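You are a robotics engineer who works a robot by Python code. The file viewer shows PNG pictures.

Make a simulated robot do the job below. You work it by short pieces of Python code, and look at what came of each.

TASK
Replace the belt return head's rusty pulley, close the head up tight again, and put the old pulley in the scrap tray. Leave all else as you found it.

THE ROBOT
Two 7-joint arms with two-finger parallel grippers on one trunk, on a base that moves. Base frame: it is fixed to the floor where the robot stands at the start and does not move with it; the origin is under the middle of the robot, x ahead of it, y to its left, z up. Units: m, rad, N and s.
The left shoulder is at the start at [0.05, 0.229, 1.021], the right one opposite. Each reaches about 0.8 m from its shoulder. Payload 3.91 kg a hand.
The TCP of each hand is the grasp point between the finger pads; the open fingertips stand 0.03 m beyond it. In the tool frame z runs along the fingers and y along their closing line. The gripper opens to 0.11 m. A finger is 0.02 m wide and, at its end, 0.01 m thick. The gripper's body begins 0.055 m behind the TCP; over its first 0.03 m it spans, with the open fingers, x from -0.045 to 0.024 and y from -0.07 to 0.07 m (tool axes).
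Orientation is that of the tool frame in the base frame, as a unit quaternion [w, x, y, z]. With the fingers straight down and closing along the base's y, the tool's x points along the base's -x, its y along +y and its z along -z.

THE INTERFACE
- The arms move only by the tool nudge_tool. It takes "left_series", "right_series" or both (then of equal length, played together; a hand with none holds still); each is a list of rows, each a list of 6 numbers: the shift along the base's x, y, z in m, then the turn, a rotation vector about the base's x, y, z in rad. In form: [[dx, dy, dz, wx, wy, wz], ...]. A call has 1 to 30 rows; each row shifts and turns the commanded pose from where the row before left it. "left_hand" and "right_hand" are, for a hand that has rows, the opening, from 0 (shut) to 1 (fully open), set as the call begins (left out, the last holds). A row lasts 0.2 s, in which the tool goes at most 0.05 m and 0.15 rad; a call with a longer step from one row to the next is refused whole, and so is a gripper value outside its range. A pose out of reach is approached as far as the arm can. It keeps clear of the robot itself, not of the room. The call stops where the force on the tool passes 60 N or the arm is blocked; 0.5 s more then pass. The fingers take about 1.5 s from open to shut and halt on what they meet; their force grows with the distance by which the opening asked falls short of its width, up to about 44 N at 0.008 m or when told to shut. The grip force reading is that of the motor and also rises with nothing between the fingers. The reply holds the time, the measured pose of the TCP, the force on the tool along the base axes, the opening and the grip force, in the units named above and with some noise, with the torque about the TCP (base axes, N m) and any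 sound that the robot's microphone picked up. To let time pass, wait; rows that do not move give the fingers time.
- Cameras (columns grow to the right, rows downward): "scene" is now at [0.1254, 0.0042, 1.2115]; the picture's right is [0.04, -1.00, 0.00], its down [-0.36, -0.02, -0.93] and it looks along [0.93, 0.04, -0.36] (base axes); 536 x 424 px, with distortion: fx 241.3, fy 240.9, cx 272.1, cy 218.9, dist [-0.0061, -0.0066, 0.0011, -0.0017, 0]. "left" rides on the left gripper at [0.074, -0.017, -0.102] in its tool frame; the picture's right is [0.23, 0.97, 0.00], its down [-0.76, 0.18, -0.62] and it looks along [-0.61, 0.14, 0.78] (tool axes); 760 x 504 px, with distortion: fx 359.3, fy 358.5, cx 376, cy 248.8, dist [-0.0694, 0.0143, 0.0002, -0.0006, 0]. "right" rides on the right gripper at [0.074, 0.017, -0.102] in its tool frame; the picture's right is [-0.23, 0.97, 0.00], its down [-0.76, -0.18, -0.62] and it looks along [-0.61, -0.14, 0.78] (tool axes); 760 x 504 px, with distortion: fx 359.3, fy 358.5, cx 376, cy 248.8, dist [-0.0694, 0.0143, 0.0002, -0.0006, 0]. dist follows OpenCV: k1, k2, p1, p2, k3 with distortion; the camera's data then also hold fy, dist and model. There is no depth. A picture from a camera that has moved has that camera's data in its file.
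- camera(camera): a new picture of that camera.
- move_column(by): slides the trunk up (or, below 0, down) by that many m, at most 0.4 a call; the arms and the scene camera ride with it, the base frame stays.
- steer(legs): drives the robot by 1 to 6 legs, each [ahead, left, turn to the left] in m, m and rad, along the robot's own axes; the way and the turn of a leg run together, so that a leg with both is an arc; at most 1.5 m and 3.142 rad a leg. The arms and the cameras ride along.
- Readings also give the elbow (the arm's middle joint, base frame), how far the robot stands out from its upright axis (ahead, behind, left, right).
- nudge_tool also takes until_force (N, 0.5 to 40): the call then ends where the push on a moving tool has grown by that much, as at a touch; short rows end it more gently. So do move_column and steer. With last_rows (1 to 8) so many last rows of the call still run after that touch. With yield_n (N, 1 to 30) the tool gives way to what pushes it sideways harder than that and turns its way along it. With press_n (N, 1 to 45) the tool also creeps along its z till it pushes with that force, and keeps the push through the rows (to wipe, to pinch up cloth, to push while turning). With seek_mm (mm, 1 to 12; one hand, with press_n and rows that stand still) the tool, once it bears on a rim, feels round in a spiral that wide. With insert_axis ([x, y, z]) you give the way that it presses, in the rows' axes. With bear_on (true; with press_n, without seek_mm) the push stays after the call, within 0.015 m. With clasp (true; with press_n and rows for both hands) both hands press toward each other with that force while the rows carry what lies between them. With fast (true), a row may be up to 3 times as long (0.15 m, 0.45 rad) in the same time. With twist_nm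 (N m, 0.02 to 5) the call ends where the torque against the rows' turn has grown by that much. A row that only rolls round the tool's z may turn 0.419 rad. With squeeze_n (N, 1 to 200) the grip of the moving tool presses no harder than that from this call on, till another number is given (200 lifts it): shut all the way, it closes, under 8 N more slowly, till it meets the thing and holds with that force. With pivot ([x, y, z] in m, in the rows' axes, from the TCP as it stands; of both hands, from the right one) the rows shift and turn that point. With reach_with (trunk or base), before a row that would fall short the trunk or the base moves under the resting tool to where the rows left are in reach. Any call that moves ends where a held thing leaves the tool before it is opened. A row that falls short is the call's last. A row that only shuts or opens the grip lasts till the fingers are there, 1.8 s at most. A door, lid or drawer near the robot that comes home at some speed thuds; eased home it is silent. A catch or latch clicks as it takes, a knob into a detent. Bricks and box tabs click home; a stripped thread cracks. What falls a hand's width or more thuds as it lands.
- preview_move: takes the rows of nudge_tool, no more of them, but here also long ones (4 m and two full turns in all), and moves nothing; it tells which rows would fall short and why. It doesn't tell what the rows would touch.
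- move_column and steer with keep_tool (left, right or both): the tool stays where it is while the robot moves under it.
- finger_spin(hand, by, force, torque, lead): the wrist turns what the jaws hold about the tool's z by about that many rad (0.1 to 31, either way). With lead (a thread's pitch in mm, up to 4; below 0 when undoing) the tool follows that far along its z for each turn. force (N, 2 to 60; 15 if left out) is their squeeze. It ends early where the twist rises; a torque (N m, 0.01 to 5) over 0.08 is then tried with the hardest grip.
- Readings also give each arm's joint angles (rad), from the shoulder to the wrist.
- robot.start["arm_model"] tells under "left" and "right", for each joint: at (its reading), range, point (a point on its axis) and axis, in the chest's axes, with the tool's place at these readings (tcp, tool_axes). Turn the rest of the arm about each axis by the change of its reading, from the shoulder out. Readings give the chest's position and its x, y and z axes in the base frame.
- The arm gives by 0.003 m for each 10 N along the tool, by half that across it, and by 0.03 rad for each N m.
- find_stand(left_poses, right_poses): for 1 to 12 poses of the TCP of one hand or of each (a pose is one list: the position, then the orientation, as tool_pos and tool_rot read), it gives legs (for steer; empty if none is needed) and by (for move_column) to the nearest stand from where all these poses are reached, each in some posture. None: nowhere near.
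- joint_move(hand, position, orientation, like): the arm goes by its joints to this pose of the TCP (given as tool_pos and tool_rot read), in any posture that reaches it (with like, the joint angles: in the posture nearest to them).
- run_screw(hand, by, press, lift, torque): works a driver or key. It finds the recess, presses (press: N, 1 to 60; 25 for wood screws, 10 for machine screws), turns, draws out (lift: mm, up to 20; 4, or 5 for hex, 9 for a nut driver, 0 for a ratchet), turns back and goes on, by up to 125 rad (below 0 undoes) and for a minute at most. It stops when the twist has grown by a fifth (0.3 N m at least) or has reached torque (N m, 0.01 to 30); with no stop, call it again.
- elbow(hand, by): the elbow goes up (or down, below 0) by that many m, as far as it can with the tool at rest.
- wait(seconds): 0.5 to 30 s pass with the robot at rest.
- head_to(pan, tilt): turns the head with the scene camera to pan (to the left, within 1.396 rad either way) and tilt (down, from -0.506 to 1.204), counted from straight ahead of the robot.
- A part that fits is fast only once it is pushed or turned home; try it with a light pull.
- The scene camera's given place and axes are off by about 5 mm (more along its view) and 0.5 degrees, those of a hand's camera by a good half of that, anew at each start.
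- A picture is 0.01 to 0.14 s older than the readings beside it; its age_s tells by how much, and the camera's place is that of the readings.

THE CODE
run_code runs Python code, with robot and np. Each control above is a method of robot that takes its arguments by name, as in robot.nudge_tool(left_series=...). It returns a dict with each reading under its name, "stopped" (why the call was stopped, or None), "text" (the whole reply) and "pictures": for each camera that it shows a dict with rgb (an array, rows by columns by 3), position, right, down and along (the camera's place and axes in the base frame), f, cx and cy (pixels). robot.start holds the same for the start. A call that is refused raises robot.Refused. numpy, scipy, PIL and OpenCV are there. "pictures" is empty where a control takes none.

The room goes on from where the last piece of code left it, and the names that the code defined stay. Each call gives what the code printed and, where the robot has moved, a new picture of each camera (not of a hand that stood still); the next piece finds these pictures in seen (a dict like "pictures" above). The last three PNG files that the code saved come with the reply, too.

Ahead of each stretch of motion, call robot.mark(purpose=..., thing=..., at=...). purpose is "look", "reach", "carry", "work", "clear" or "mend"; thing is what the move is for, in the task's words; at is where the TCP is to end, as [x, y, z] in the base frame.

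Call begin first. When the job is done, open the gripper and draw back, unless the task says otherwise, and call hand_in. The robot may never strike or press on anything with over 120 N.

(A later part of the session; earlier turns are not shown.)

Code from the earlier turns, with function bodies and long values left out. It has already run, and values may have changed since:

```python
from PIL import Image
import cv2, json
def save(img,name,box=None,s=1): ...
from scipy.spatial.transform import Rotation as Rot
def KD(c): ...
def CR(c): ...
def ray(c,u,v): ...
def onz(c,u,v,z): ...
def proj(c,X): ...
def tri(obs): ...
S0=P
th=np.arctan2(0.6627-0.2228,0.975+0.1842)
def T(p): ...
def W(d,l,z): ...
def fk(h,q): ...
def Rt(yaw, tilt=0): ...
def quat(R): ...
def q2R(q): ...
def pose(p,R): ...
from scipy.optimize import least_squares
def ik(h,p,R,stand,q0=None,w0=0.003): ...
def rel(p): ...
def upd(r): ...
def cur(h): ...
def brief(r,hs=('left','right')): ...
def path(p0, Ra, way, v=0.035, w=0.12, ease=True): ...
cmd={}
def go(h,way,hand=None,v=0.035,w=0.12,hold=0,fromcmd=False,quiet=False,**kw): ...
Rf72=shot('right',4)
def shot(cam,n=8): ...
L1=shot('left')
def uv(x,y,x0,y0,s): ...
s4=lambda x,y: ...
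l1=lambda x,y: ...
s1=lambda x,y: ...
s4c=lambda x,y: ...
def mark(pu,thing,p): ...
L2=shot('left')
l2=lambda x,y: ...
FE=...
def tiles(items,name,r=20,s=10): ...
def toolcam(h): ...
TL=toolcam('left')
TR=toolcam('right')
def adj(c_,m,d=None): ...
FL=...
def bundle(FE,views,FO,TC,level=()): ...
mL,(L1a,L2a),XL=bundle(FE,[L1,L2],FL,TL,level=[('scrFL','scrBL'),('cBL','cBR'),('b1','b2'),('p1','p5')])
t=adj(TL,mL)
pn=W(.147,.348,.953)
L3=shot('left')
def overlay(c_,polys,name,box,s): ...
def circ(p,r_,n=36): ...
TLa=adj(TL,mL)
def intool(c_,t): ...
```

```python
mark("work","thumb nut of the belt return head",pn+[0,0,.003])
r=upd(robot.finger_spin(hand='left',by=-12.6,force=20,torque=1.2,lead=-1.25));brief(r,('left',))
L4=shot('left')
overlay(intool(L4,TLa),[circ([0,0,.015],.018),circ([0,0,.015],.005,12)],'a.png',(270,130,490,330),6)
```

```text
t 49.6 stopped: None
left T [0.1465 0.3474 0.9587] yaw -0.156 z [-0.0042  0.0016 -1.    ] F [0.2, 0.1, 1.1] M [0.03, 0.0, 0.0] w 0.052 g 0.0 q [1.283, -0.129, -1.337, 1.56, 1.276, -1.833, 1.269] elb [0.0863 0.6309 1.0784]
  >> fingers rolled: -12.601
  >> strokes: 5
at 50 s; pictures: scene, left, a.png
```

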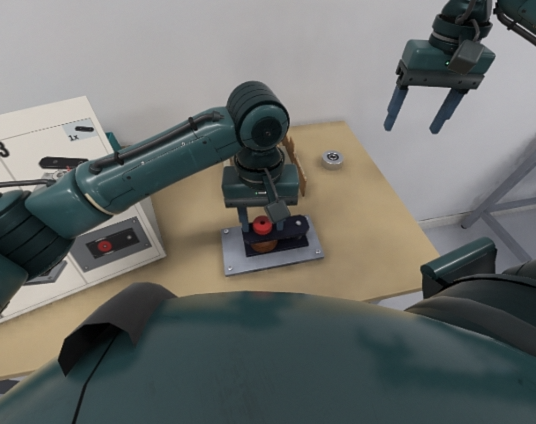

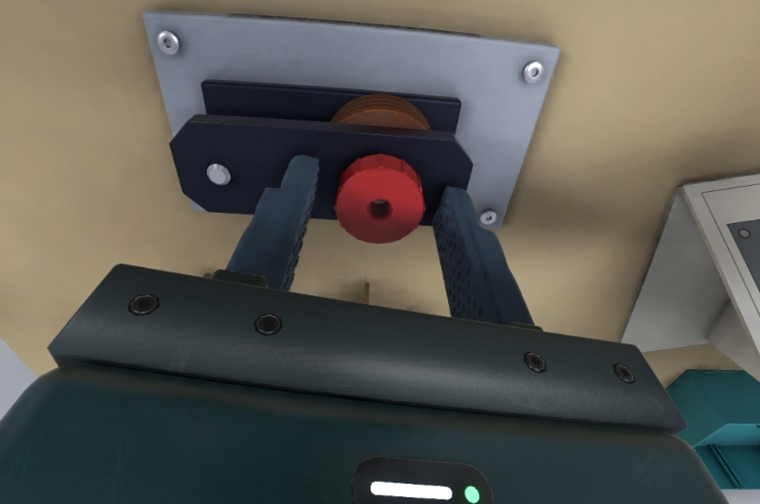

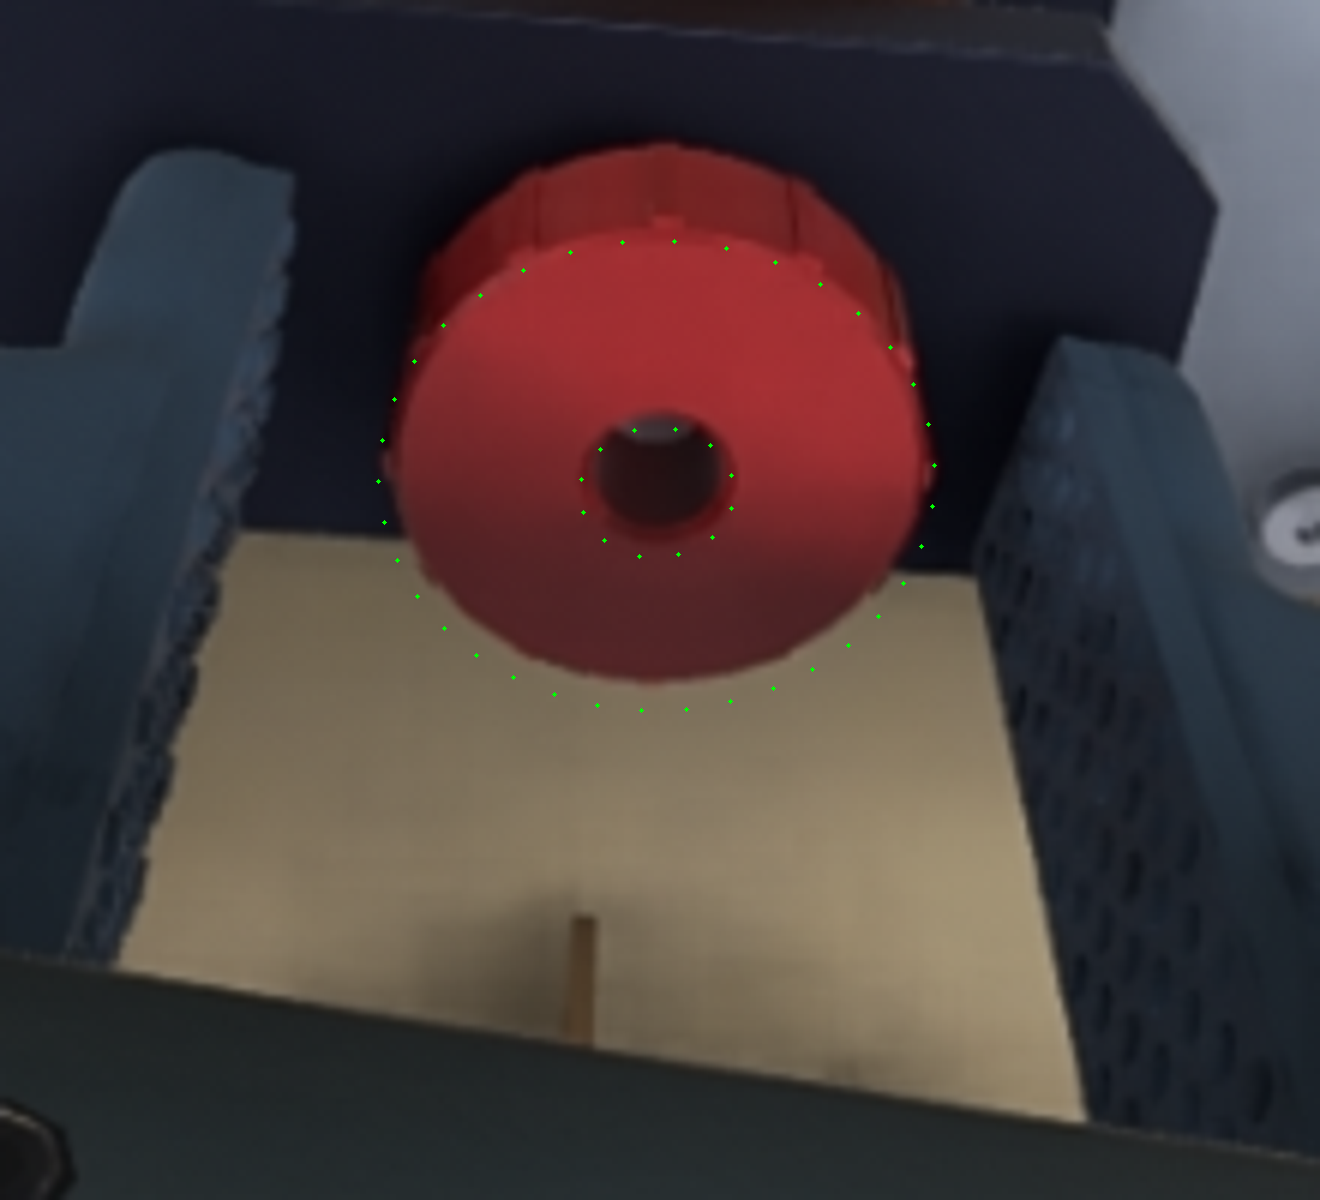

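```python
mark("work","thumb nut of the belt return head",pn+[0,0,.011])
r=upd(robot.finger_spin(hand='left',by=-31,force=20,torque=1.2,lead=-1.25));brief(r,('left',))
L5=shot('left')
overlay(intool(L5,TLa),[circ([0,0,.015],.018),circ([0,0,.015],.005,12)],'a.png',(270,130,490,330),5)
```

```text
t 82.3 stopped: it has come off its thread and is still held
left T [0.1472 0.3485 0.9673] yaw 1.251 z [-0.0025 -0.0142 -0.9999] F [0.4, -0.1, 0.1] M [-0.02, 0.0, 0.0] w 0.0339 g 17.0 q [1.171, -0.164, -1.204, 1.567, 1.15, -1.96, 2.627] elb [0.0767 0.62   1.0484]
  >> fingers rolled: -13.963
  >> strokes: 5
  >> stopped: it has come off its thread and is still held
at 82 s; pictures: scene, left, a.png
```

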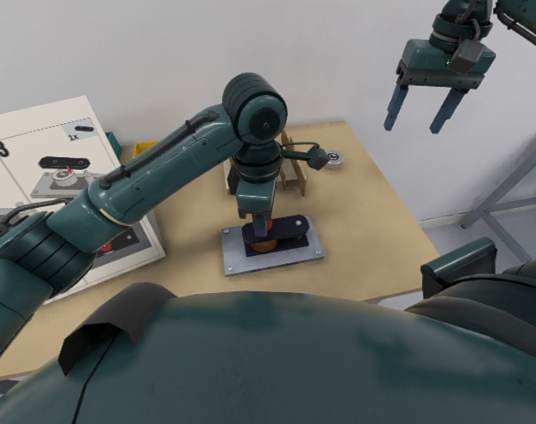

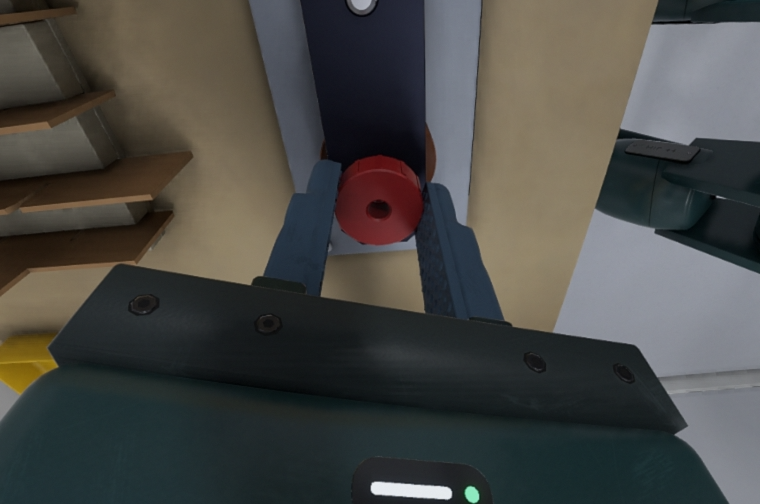

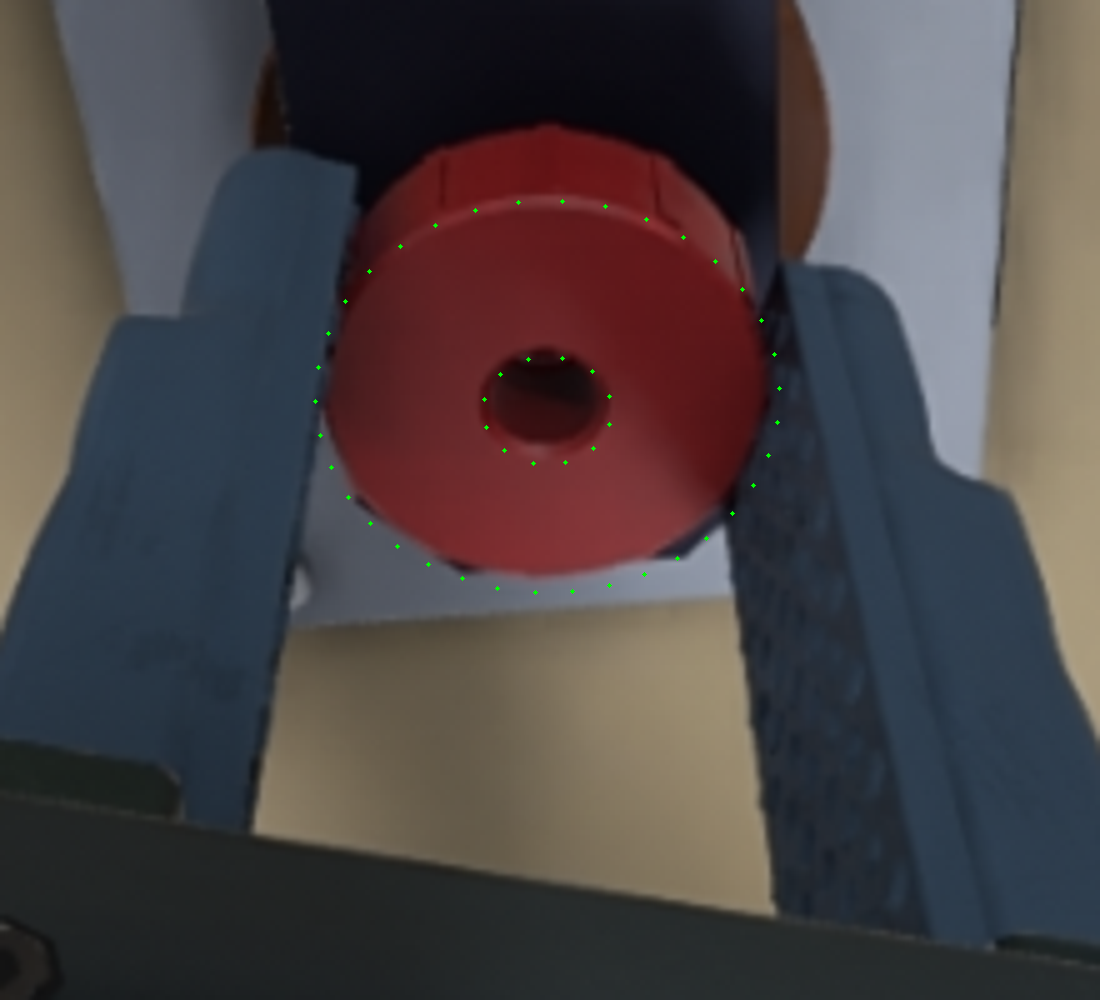

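```python
nut_off=cur('left')
pL,RL=cur('left');pR,RR=cur('right')
lrows=path(pL,RL,[(pL+[0,0,.02],RL)],v=.012)[:-1]
p1=pL+np.sum(lrows,0)[:3]
parkL=(W(.02,.57,1.07),Rt(th-.2))
lrows+=path(p1,RL,[(W(.135,.37,1.015),Rt(th+1.05)),parkL],v=.035,w=.135)
Rp=Rt(th-np.pi/2);pp=W(.147,.321,.99)
rrows=[[0.]*6]*5+path(pR,RR,[(W(.16,.27,1.03),Rt(th-1.3)),(pp,Rp)],v=.035,w=.125)
n=max(len(lrows),len(rrows));lrows+=[[0.]*6]*(n-len(lrows));rrows+=[[0.]*6]*(n-len(rrows))
dd=[np.linalg.norm((pL+np.sum(lrows[:i+1],0)[:3]-pR-np.sum(rrows[:i+1],0)[:3])[:2]) for i in range(n)];print(np.array(dd))
pv=robot.preview_move(left_series=lrows,right_series=rrows);print(pv)
```

```text
[0.2993 0.2993 0.3072 0.3228 0.3462 0.3572 0.3556 0.354  0.3526 0.3512
 0.35   0.3489 0.3479 0.3349 0.3124 0.2905 0.2795]
{'stopped': None, 'text': 'every row is in reach', 'every row is in reach': '', 'pictures': {}}
at 82 s; pictures: scene
```

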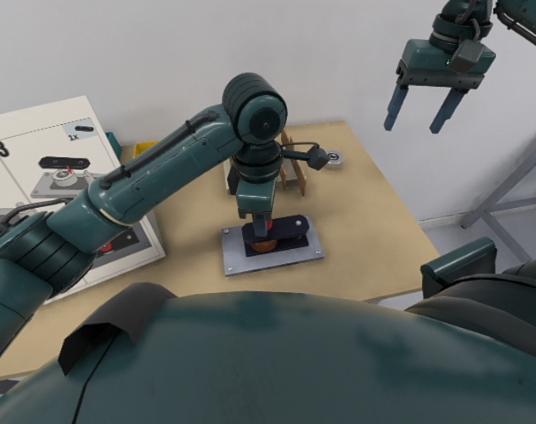

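```python
mark("reach","top plate of the belt return head",pp)
r=upd(robot.nudge_tool(left_series=lrows,right_series=rrows,right_hand=0.58));brief(r)
cmd['left']=parkL;cmd['right']=(pp,Rp)
R2=shot('right',12);L6=shot('left')
save(R2,'a.png',(230,0,530,300),4)
tiles([(dict(S0['right']),250,225),(dict(S0['right']),525,168),(Rf72,290,215),(Rf72,475,178)],'b.png',r=30,s=10)
```

```text
t 86.1 stopped: None
left T [0.0194 0.5695 1.0685] yaw -0.199 z [-0.0018 -0.0022 -1.    ] F [-0.2, -0.3, -1.0] M [0.0, -0.03, -0.01] w 0.0336 g 42.3 q [1.707, 0.7, -1.279, 2.388, 1.925, -1.749, 1.344] elb [-0.0074  0.8631  1.1975]
right T [0.1479 0.3206 0.9894] yaw -1.569 z [ 0.0011  0.0016 -1.    ] F [-0.2, -0.6, 0.6] M [-0.04, 0.02, -0.02] w 0.064 g 0.1 q [1.606, 0.819, -1.536, 2.227, -1.515, 1.604, 0.035] elb [0.1369 0.0191 1.1699]
  >> left joints allow a turn about the tool's z of: [4.363, -1.745]
  >> right joints allow a turn about the tool's z of: [2.967, -2.967]
at 86 s; pictures: scene, right, left, a.png, b.png
```

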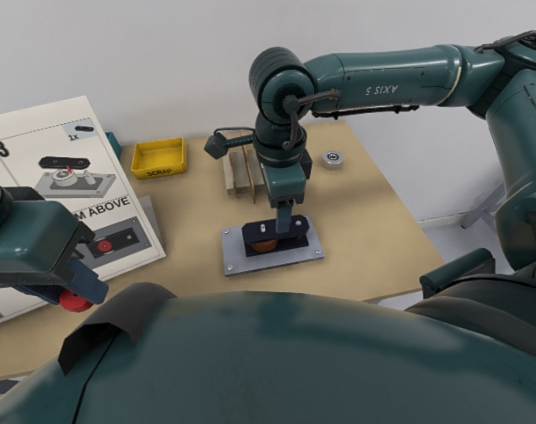

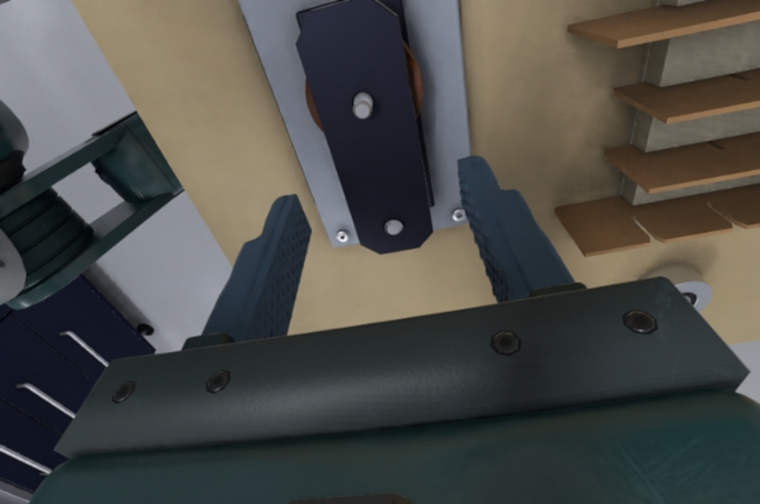

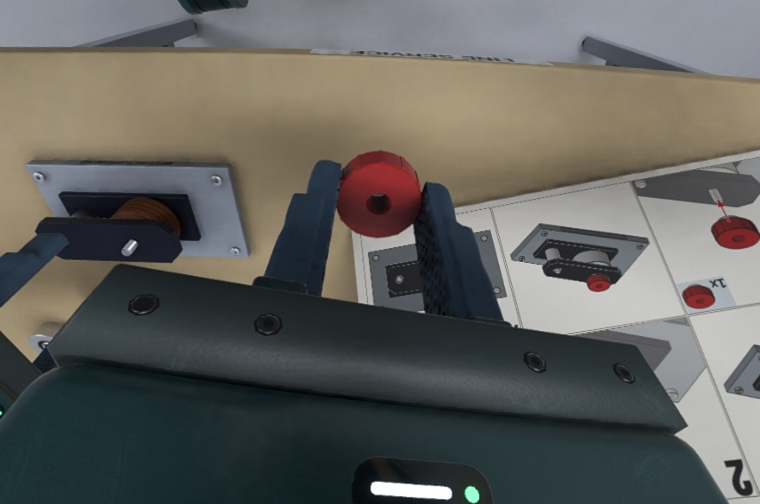

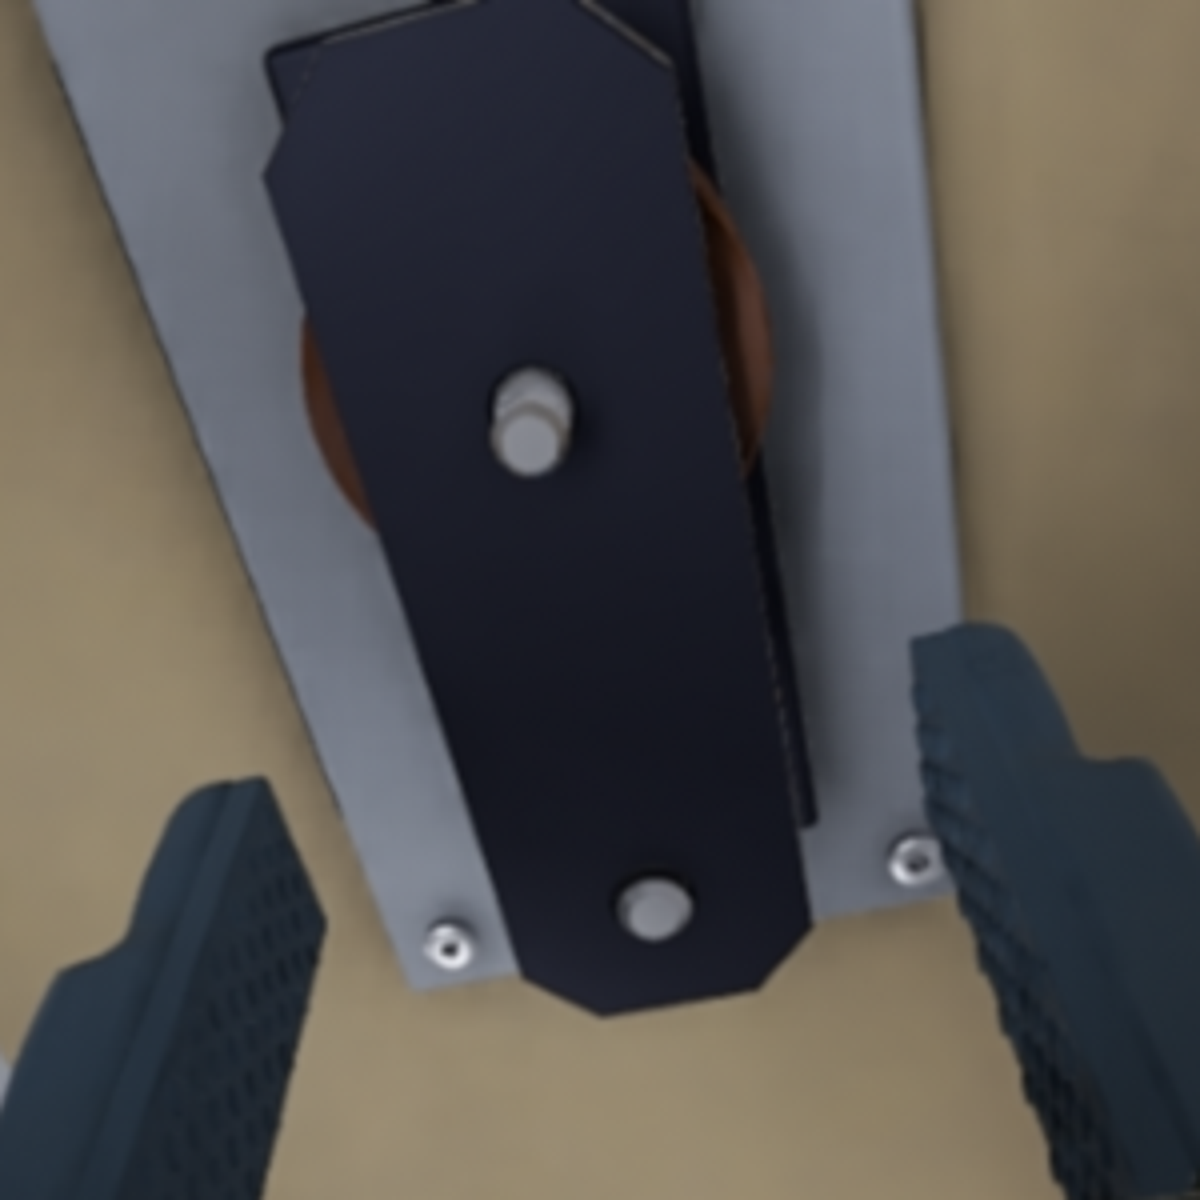

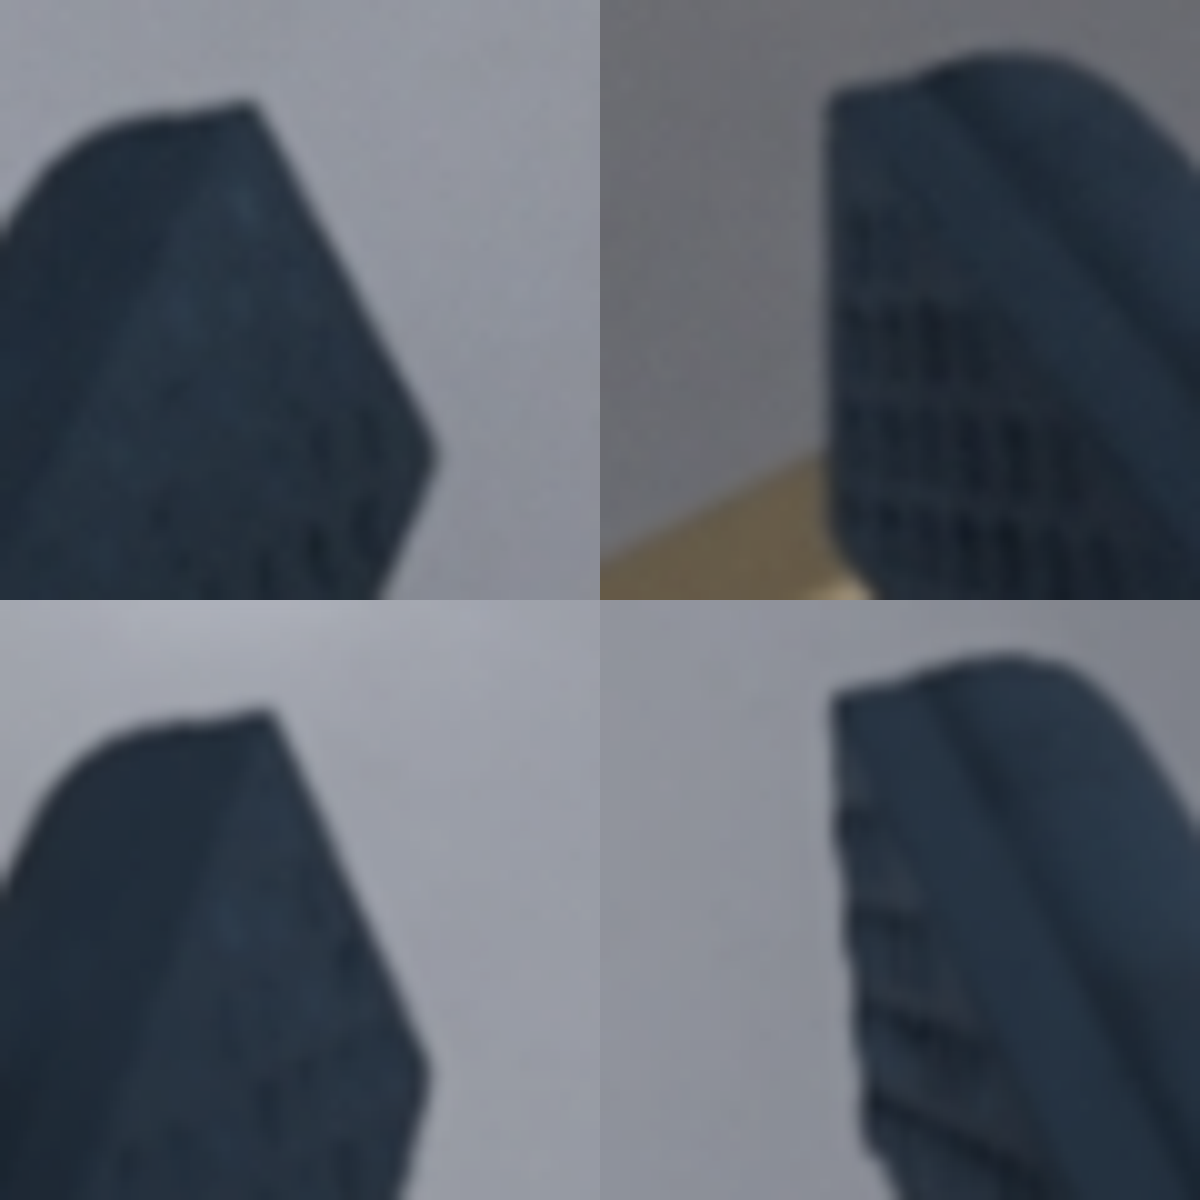

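```python
overlay(intool(L6,TLa),[circ([0,0,.015],.018),circ([0,0,.015],.005,12)],'a.png',(270,130,490,330),5)
save(L6,'b.png',(15,145,265,275),6)
save(L3,'c.png',(120,10,580,250),3.3)
```

```text
at 86 s; pictures: a.png, b.png, c.png
```

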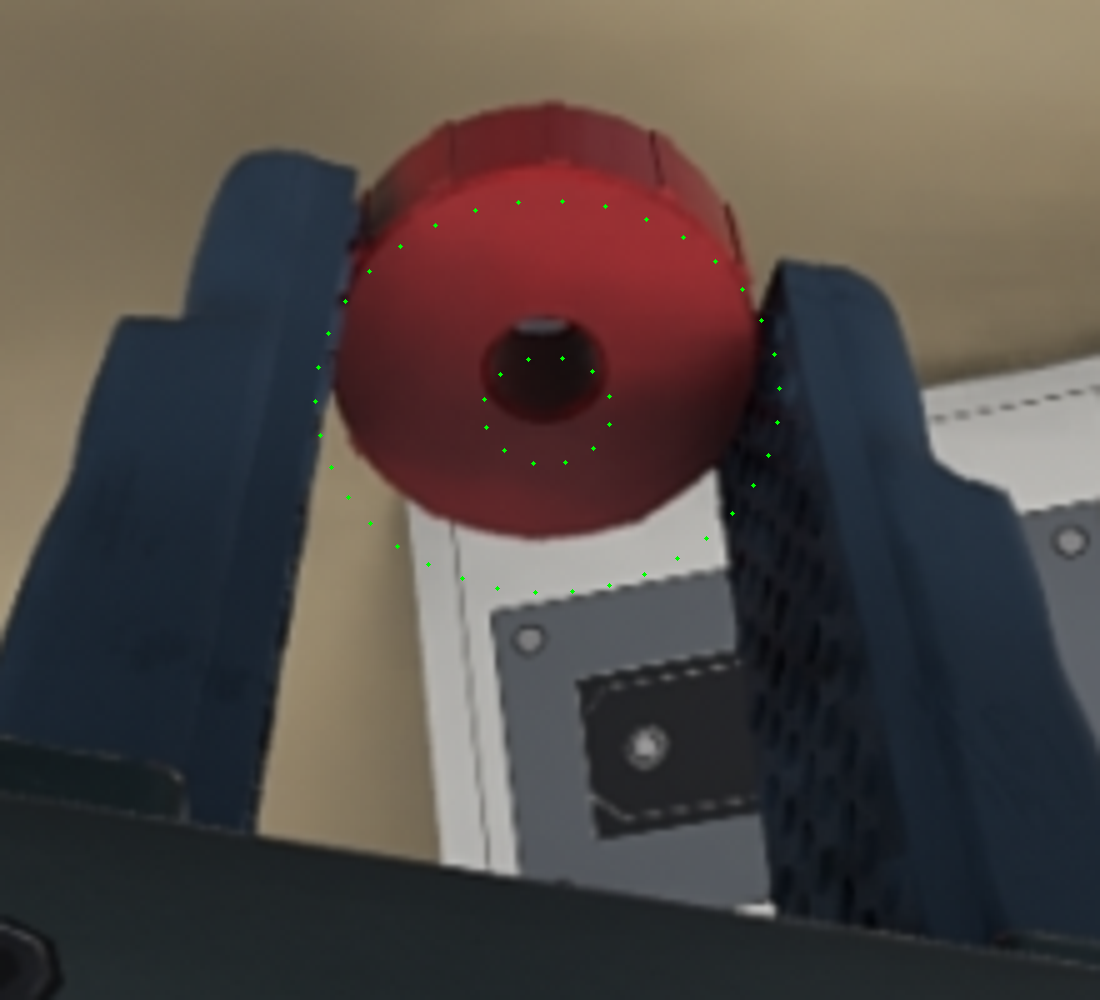

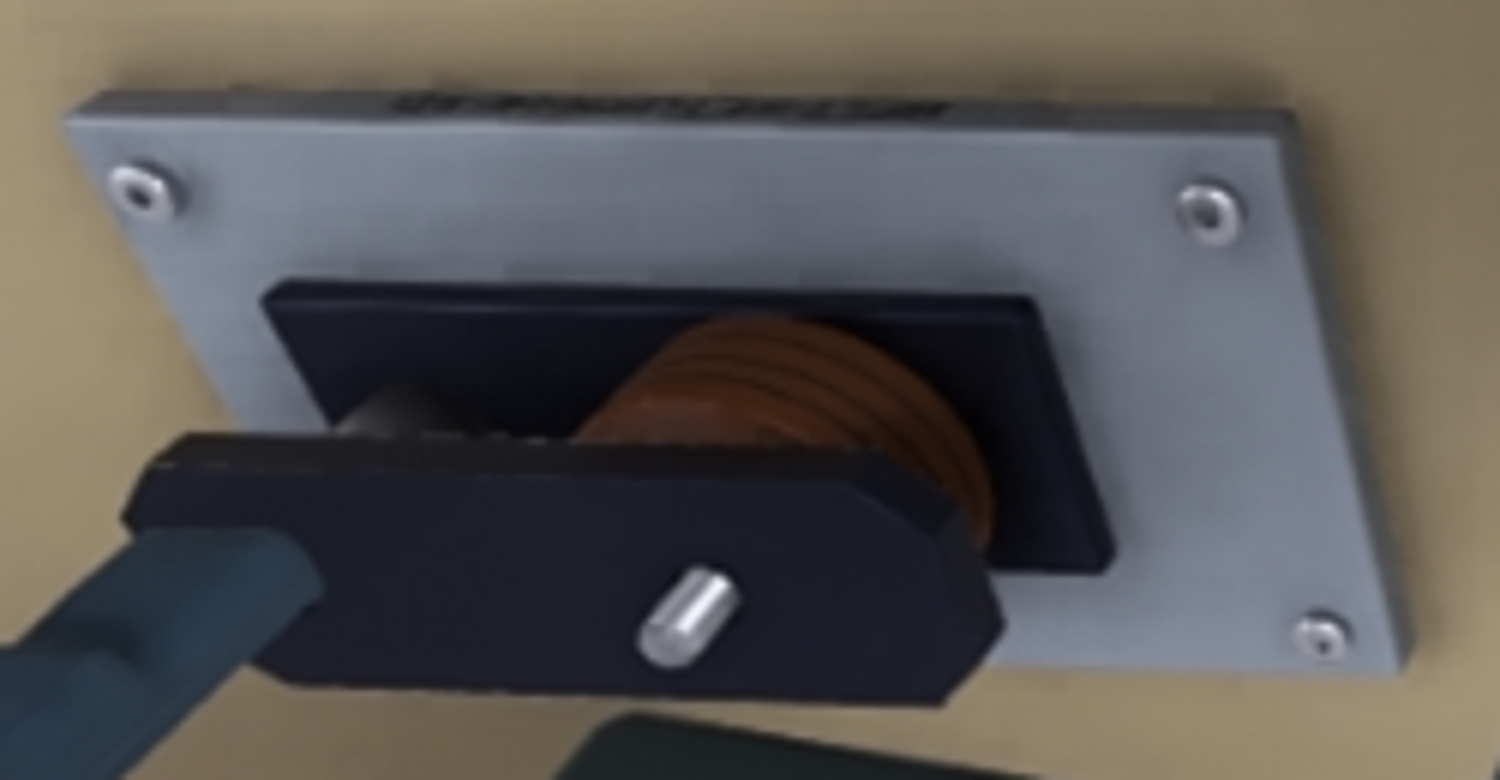

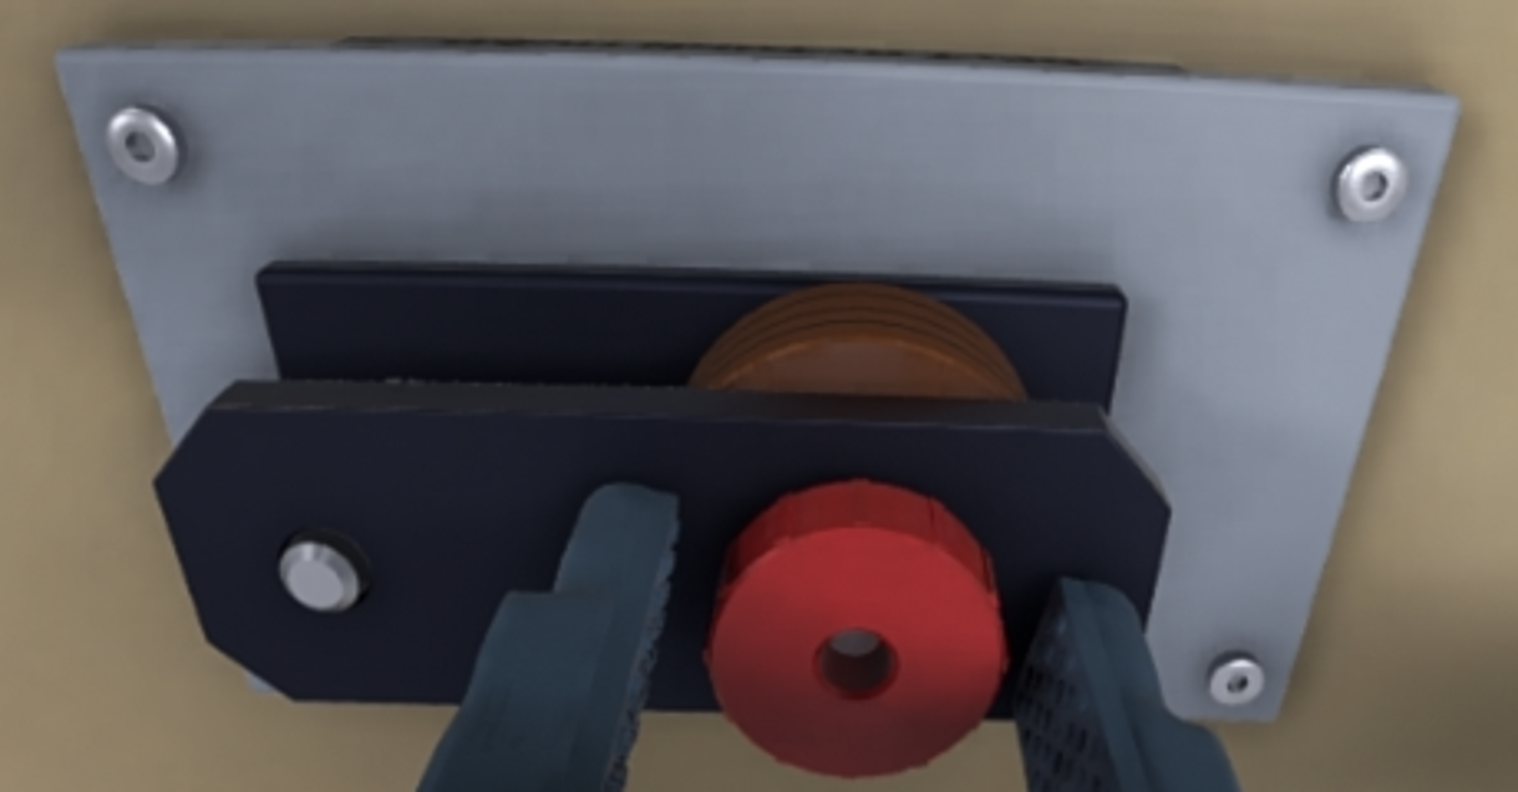

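```python
l3=lambda x,y:(L3,*uv(x,y,120,10,3.3)); l6=lambda x,y:(L6,*uv(x,y,15,145,6)); r2=lambda x,y:(R2,*uv(x,y,230,0,4))
FR_=[(.11,-1,1,245.0,204.3),(.11,-1,-1,263.6,239.8),(.11,1,1,517.1,147.1),(.11,1,-1,517.3,190.5),(.0718,-1,1,286.8,195.1),(.0718,-1,-1,302.9,231.8),(.0718,1,1,467.5,156.8),(.064,-1,1,295.7,193.3),(.064,-1,-1,311.3,230.0),(.064,1,1,457.3,159.0)]
FE=dict(nut=[l1(538,812),l2(663,487),l3(856,662)],pin=[l1(276,960),l2(144,425),l3(319,580),r2(654,914)],stud=[l6(665,644),r2(529,443)],
 scrFL=[l1(731,178),l2(1181,39),l3(1373,184),l6(1207,215)],scrBL=[l1(1039,559),l2(1076,567),l3(1238,682),l6(1320,638)],scrFR=[l3(140,145),l6(139,195),r2(450,947)],
 cBL=[l1(1125,557),l2(1124,611),l3(1277,722),l6(1400,675)],cBR=[l1(385,1055),l2(54,587),l3(251,689)],cFL=[l3(1460,100),l6(1279,139),l1(744,68)],cFR=[l3(55,54),l6(64,124),r2(413,992)],
 p1=[l1(775,738),l2(869,574),l6(945,707),r2(675,70)],p2=[l1(785,657),l2(949,513),l6(988,651)],p3=[l1(690,556),l2(970,350),l3(1171,513),l6(941,535)],p6=[l2(900,268),l3(1105,430),l6(853,481),r2(263,177)],
 p4=[l1(265,1038),l2(29,492),l3(207,641),r2(759,988)],p5=[l1(333,1042),l2(110,555),l3(294,700),r2(813,924)],p7=[l1(160,960),l3(153,483),l6(119,518),r2(602,1017)],p8=[l1(153,903),l3(209,405),l6(151,466),r2(521,976)],
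 b1=[l1(647,388),l2(941,160),l3(1129,301),l6(1030,318)])
def bundle2(FE,views,level=()):
    names=list(FE);X0=np.array([tri(FE[n])[0] for n in names]);nv=len(views);vid={id(v):i for i,v in enumerate(views)}
    def un(x): return dict(left=x[:6],right=x[6:12]),x[12:15],x[15:15+6*nv].reshape(nv,6),x[15+6*nv:].reshape(-1,3)+X0
    def e(x):
        m,f,d,X=un(x);E=[f/[.001,.0005,.0005],(d/[.0006,.0006,.0006,.002,.002,.002]).ravel()]
        for h,TC,FO in (('left',TL,FL),('right',TR,FR_)):
            E+=[m[h][:3]/.003,m[h][3:]/.005];t=adj(TC,m[h]);F=np.array(FO)
            E.append(((proj(t,np.stack([F[:,2]*(.01+f[0]),F[:,1]*(F[:,0]/2+f[1]),0*F[:,0]+.03+f[2]],1))-F[:,3:])/.5).ravel())
        cs=[adj(v,m[v['cam']],d[i]) for i,v in enumerate(views)]
        for n,Xi in zip(names,X):
            for c_,u,v in FE[n]: E.append((proj(cs[vid[id(c_)]],Xi)[0]-[u,v])/.5)
        for g in level:
            z=np.array([X[names.index(a)][2] for a in g]);E.append((z-z.mean())/.0002)
        return np.concatenate(E)
    s=least_squares(e,np.zeros(15+6*nv+3*len(names)),x_scale=1e-3,loss='soft_l1');m,f,d,X=un(s.x)
    sd=np.sqrt(np.diag(np.linalg.inv(s.jac.T@s.jac)))
    print('cost',s.cost,'mount',m,'f',f);print(d)
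    for i,n in enumerate(names): print(n,T(X[i]),sd[15+6*nv+3*i:][:3])
    return m,[adj(v,m[v['cam']],d[i]) for i,v in enumerate(views)],dict(zip(names,X))
LV=[('scrFL','scrBL','scrFR'),('cBL','cBR','cFL','cFR'),tuple('p%d'%i for i in range(1,9))]
MM,(L1a,L2a,L3a,L6a,R2a),XX=bundle2(FE,[L1,L2,L3,L6,R2],LV)
TLa=adj(TL,MM['left']);TRa=adj(TR,MM['right'])
def zof(c_,u,v,xy):
    o,d=ray(c_,u,v);t=(np.array(xy[:2])-o[:2])@d[:2]/(d[:2]@d[:2]);return o[2]+t*d[2]
print('table z',zof(L6a,*uv(1296,110,15,145,6),XX['cFL']),zof(L6a,*uv(104,91,15,145,6),XX['cFR']))
print('plate bottom',zof(L6a,*uv(880,448,15,145,6),XX['p6']),zof(L6a,*uv(187,434,15,145,6),XX['p8']),zof(L3a,*uv(237,380,120,10,3.3),XX['p8']))
def totool(ca,t,X): return CR(t)@(CR(ca).T@(X-ca['position']))+t['position']
for n in ('stud','pin','p1','p6','p5','p8'): print(n,totool(R2a,TRa,XX[n]))
print('nut in L3',totool(L3a,TLa,XX['nut']))
```

```text
cost 28.864053071832213 mount {'left': array([-0.001 ,  0.0008, -0.0021, -0.0023, -0.0027,  0.0013]), 'right': array([-0.0008, -0.0015,  0.0026, -0.0003, -0.0018, -0.0002])} f [-0.0003  0.001  -0.    ]
[[ 0.0009 -0.0002  0.0001 -0.0007 -0.0012 -0.0001]
 [-0.0004  0.0001 -0.0001 -0.001   0.0008  0.    ]
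 [ 0.0003  0.     -0.0006  0.0001 -0.0006  0.0014]
 [-0.0003 -0.0003  0.0002  0.0003  0.0005 -0.0011]
 [-0.0002  0.0004  0.0002  0.0003  0.0003 -0.0011]]
nut [0.1462 0.3477 0.9402] [0.0007 0.0004 0.0012]
pin [0.1461 0.2778 0.9233] [0.0007 0.0006 0.0012]
stud [0.1464 0.3475 0.9322] [0.0006 0.0005 0.0012]
scrFL [0.1035 0.4211 0.8756] [0.0006 0.0005 0.0012]
scrBL [0.1897 0.4207 0.8756] [0.0007 0.0006 0.0012]
scrFR [0.1026 0.2449 0.8755] [0.0007 0.0009 0.0012]
cBL [0.2014 0.4326 0.871 ] [0.0008 0.0007 0.0013]
cBR [0.1998 0.2329 0.871 ] [0.0011 0.0009 0.0013]
cFL [0.0926 0.4327 0.8709] [0.0006 0.0005 0.0012]
cFR [0.0917 0.2338 0.871 ] [0.0007 0.001  0.0013]
p1 [0.1689 0.3772 0.9193] [0.0006 0.0004 0.0011]
p2 [0.1585 0.3879 0.9193] [0.0007 0.0005 0.0011]
p3 [0.1354 0.3878 0.9193] [0.0005 0.0004 0.001 ]
p6 [0.1249 0.3776 0.9193] [0.0005 0.0004 0.001 ]
p4 [0.1583 0.2576 0.9193] [0.0007 0.0007 0.0011]
p5 [0.1679 0.2674 0.9193] [0.0007 0.0006 0.0011]
p7 [0.1343 0.2576 0.9194] [0.0007 0.0007 0.0011]
p8 [0.1242 0.268  0.9193] [0.0006 0.0006 0.0011]
b1 [0.1211 0.3879 0.8777] [0.0006 0.0005 0.0014]
table z 0.8611367759419761 0.8609975166679186
plate bottom 0.9104469554747154 0.911437107349883 0.9107014652010086
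stud [ 0.0279 -0.0012  0.0574]
pin [-0.0418 -0.0016  0.0663]
p1 [0.0576 0.0214 0.0704]
p6 [ 0.058  -0.0227  0.0703]
p5 [-0.0523  0.0202  0.0704]
p8 [-0.0516 -0.0235  0.0703]
nut in L3 [ 0.0008 -0.0001  0.0148]
at 86 s; pictures: none, as the robot has not moved
```

```python
Rp=Rt(th-np.pi/2-.007);pp=W(.1462,.322,.942)
mark("reach","top plate of the belt return head",pp)
r=go('right',[(pp,Rp)],hand=0.5,v=0.02,fromcmd=True)
R3=shot('right',12);L7=shot('left')
overlay(intool(L7,TLa),[circ([0,0,.015],.018),circ([0,0,.015],.005,12)],'a.png',(270,130,490,330),5)
save(L7,'b.png',(15,145,265,275),6)
R3a=adj(R3,MM['right'])
overlay(R3a,[np.array([XX[k] for k in XX if k!='nut'])],'c.png',(230,0,530,330),4)
```

```text
t 87.3 stopped: None
right T [0.1454 0.3228 0.9423] yaw -1.578 z [ 0.0005 -0.0028 -1.    ] F [0.4, 0.0, -0.3] M [-0.02, -0.02, 0.03] w 0.0551 g 0.2 q [1.527, 0.81, -1.627, 2.227, -1.646, 1.524, 0.054] elb [0.1387 0.0225 1.1482]
  >> right joints allow a turn about the tool's z of: [2.967, -2.967]
at 87 s; pictures: scene, right, a.png, b.png, c.png
```

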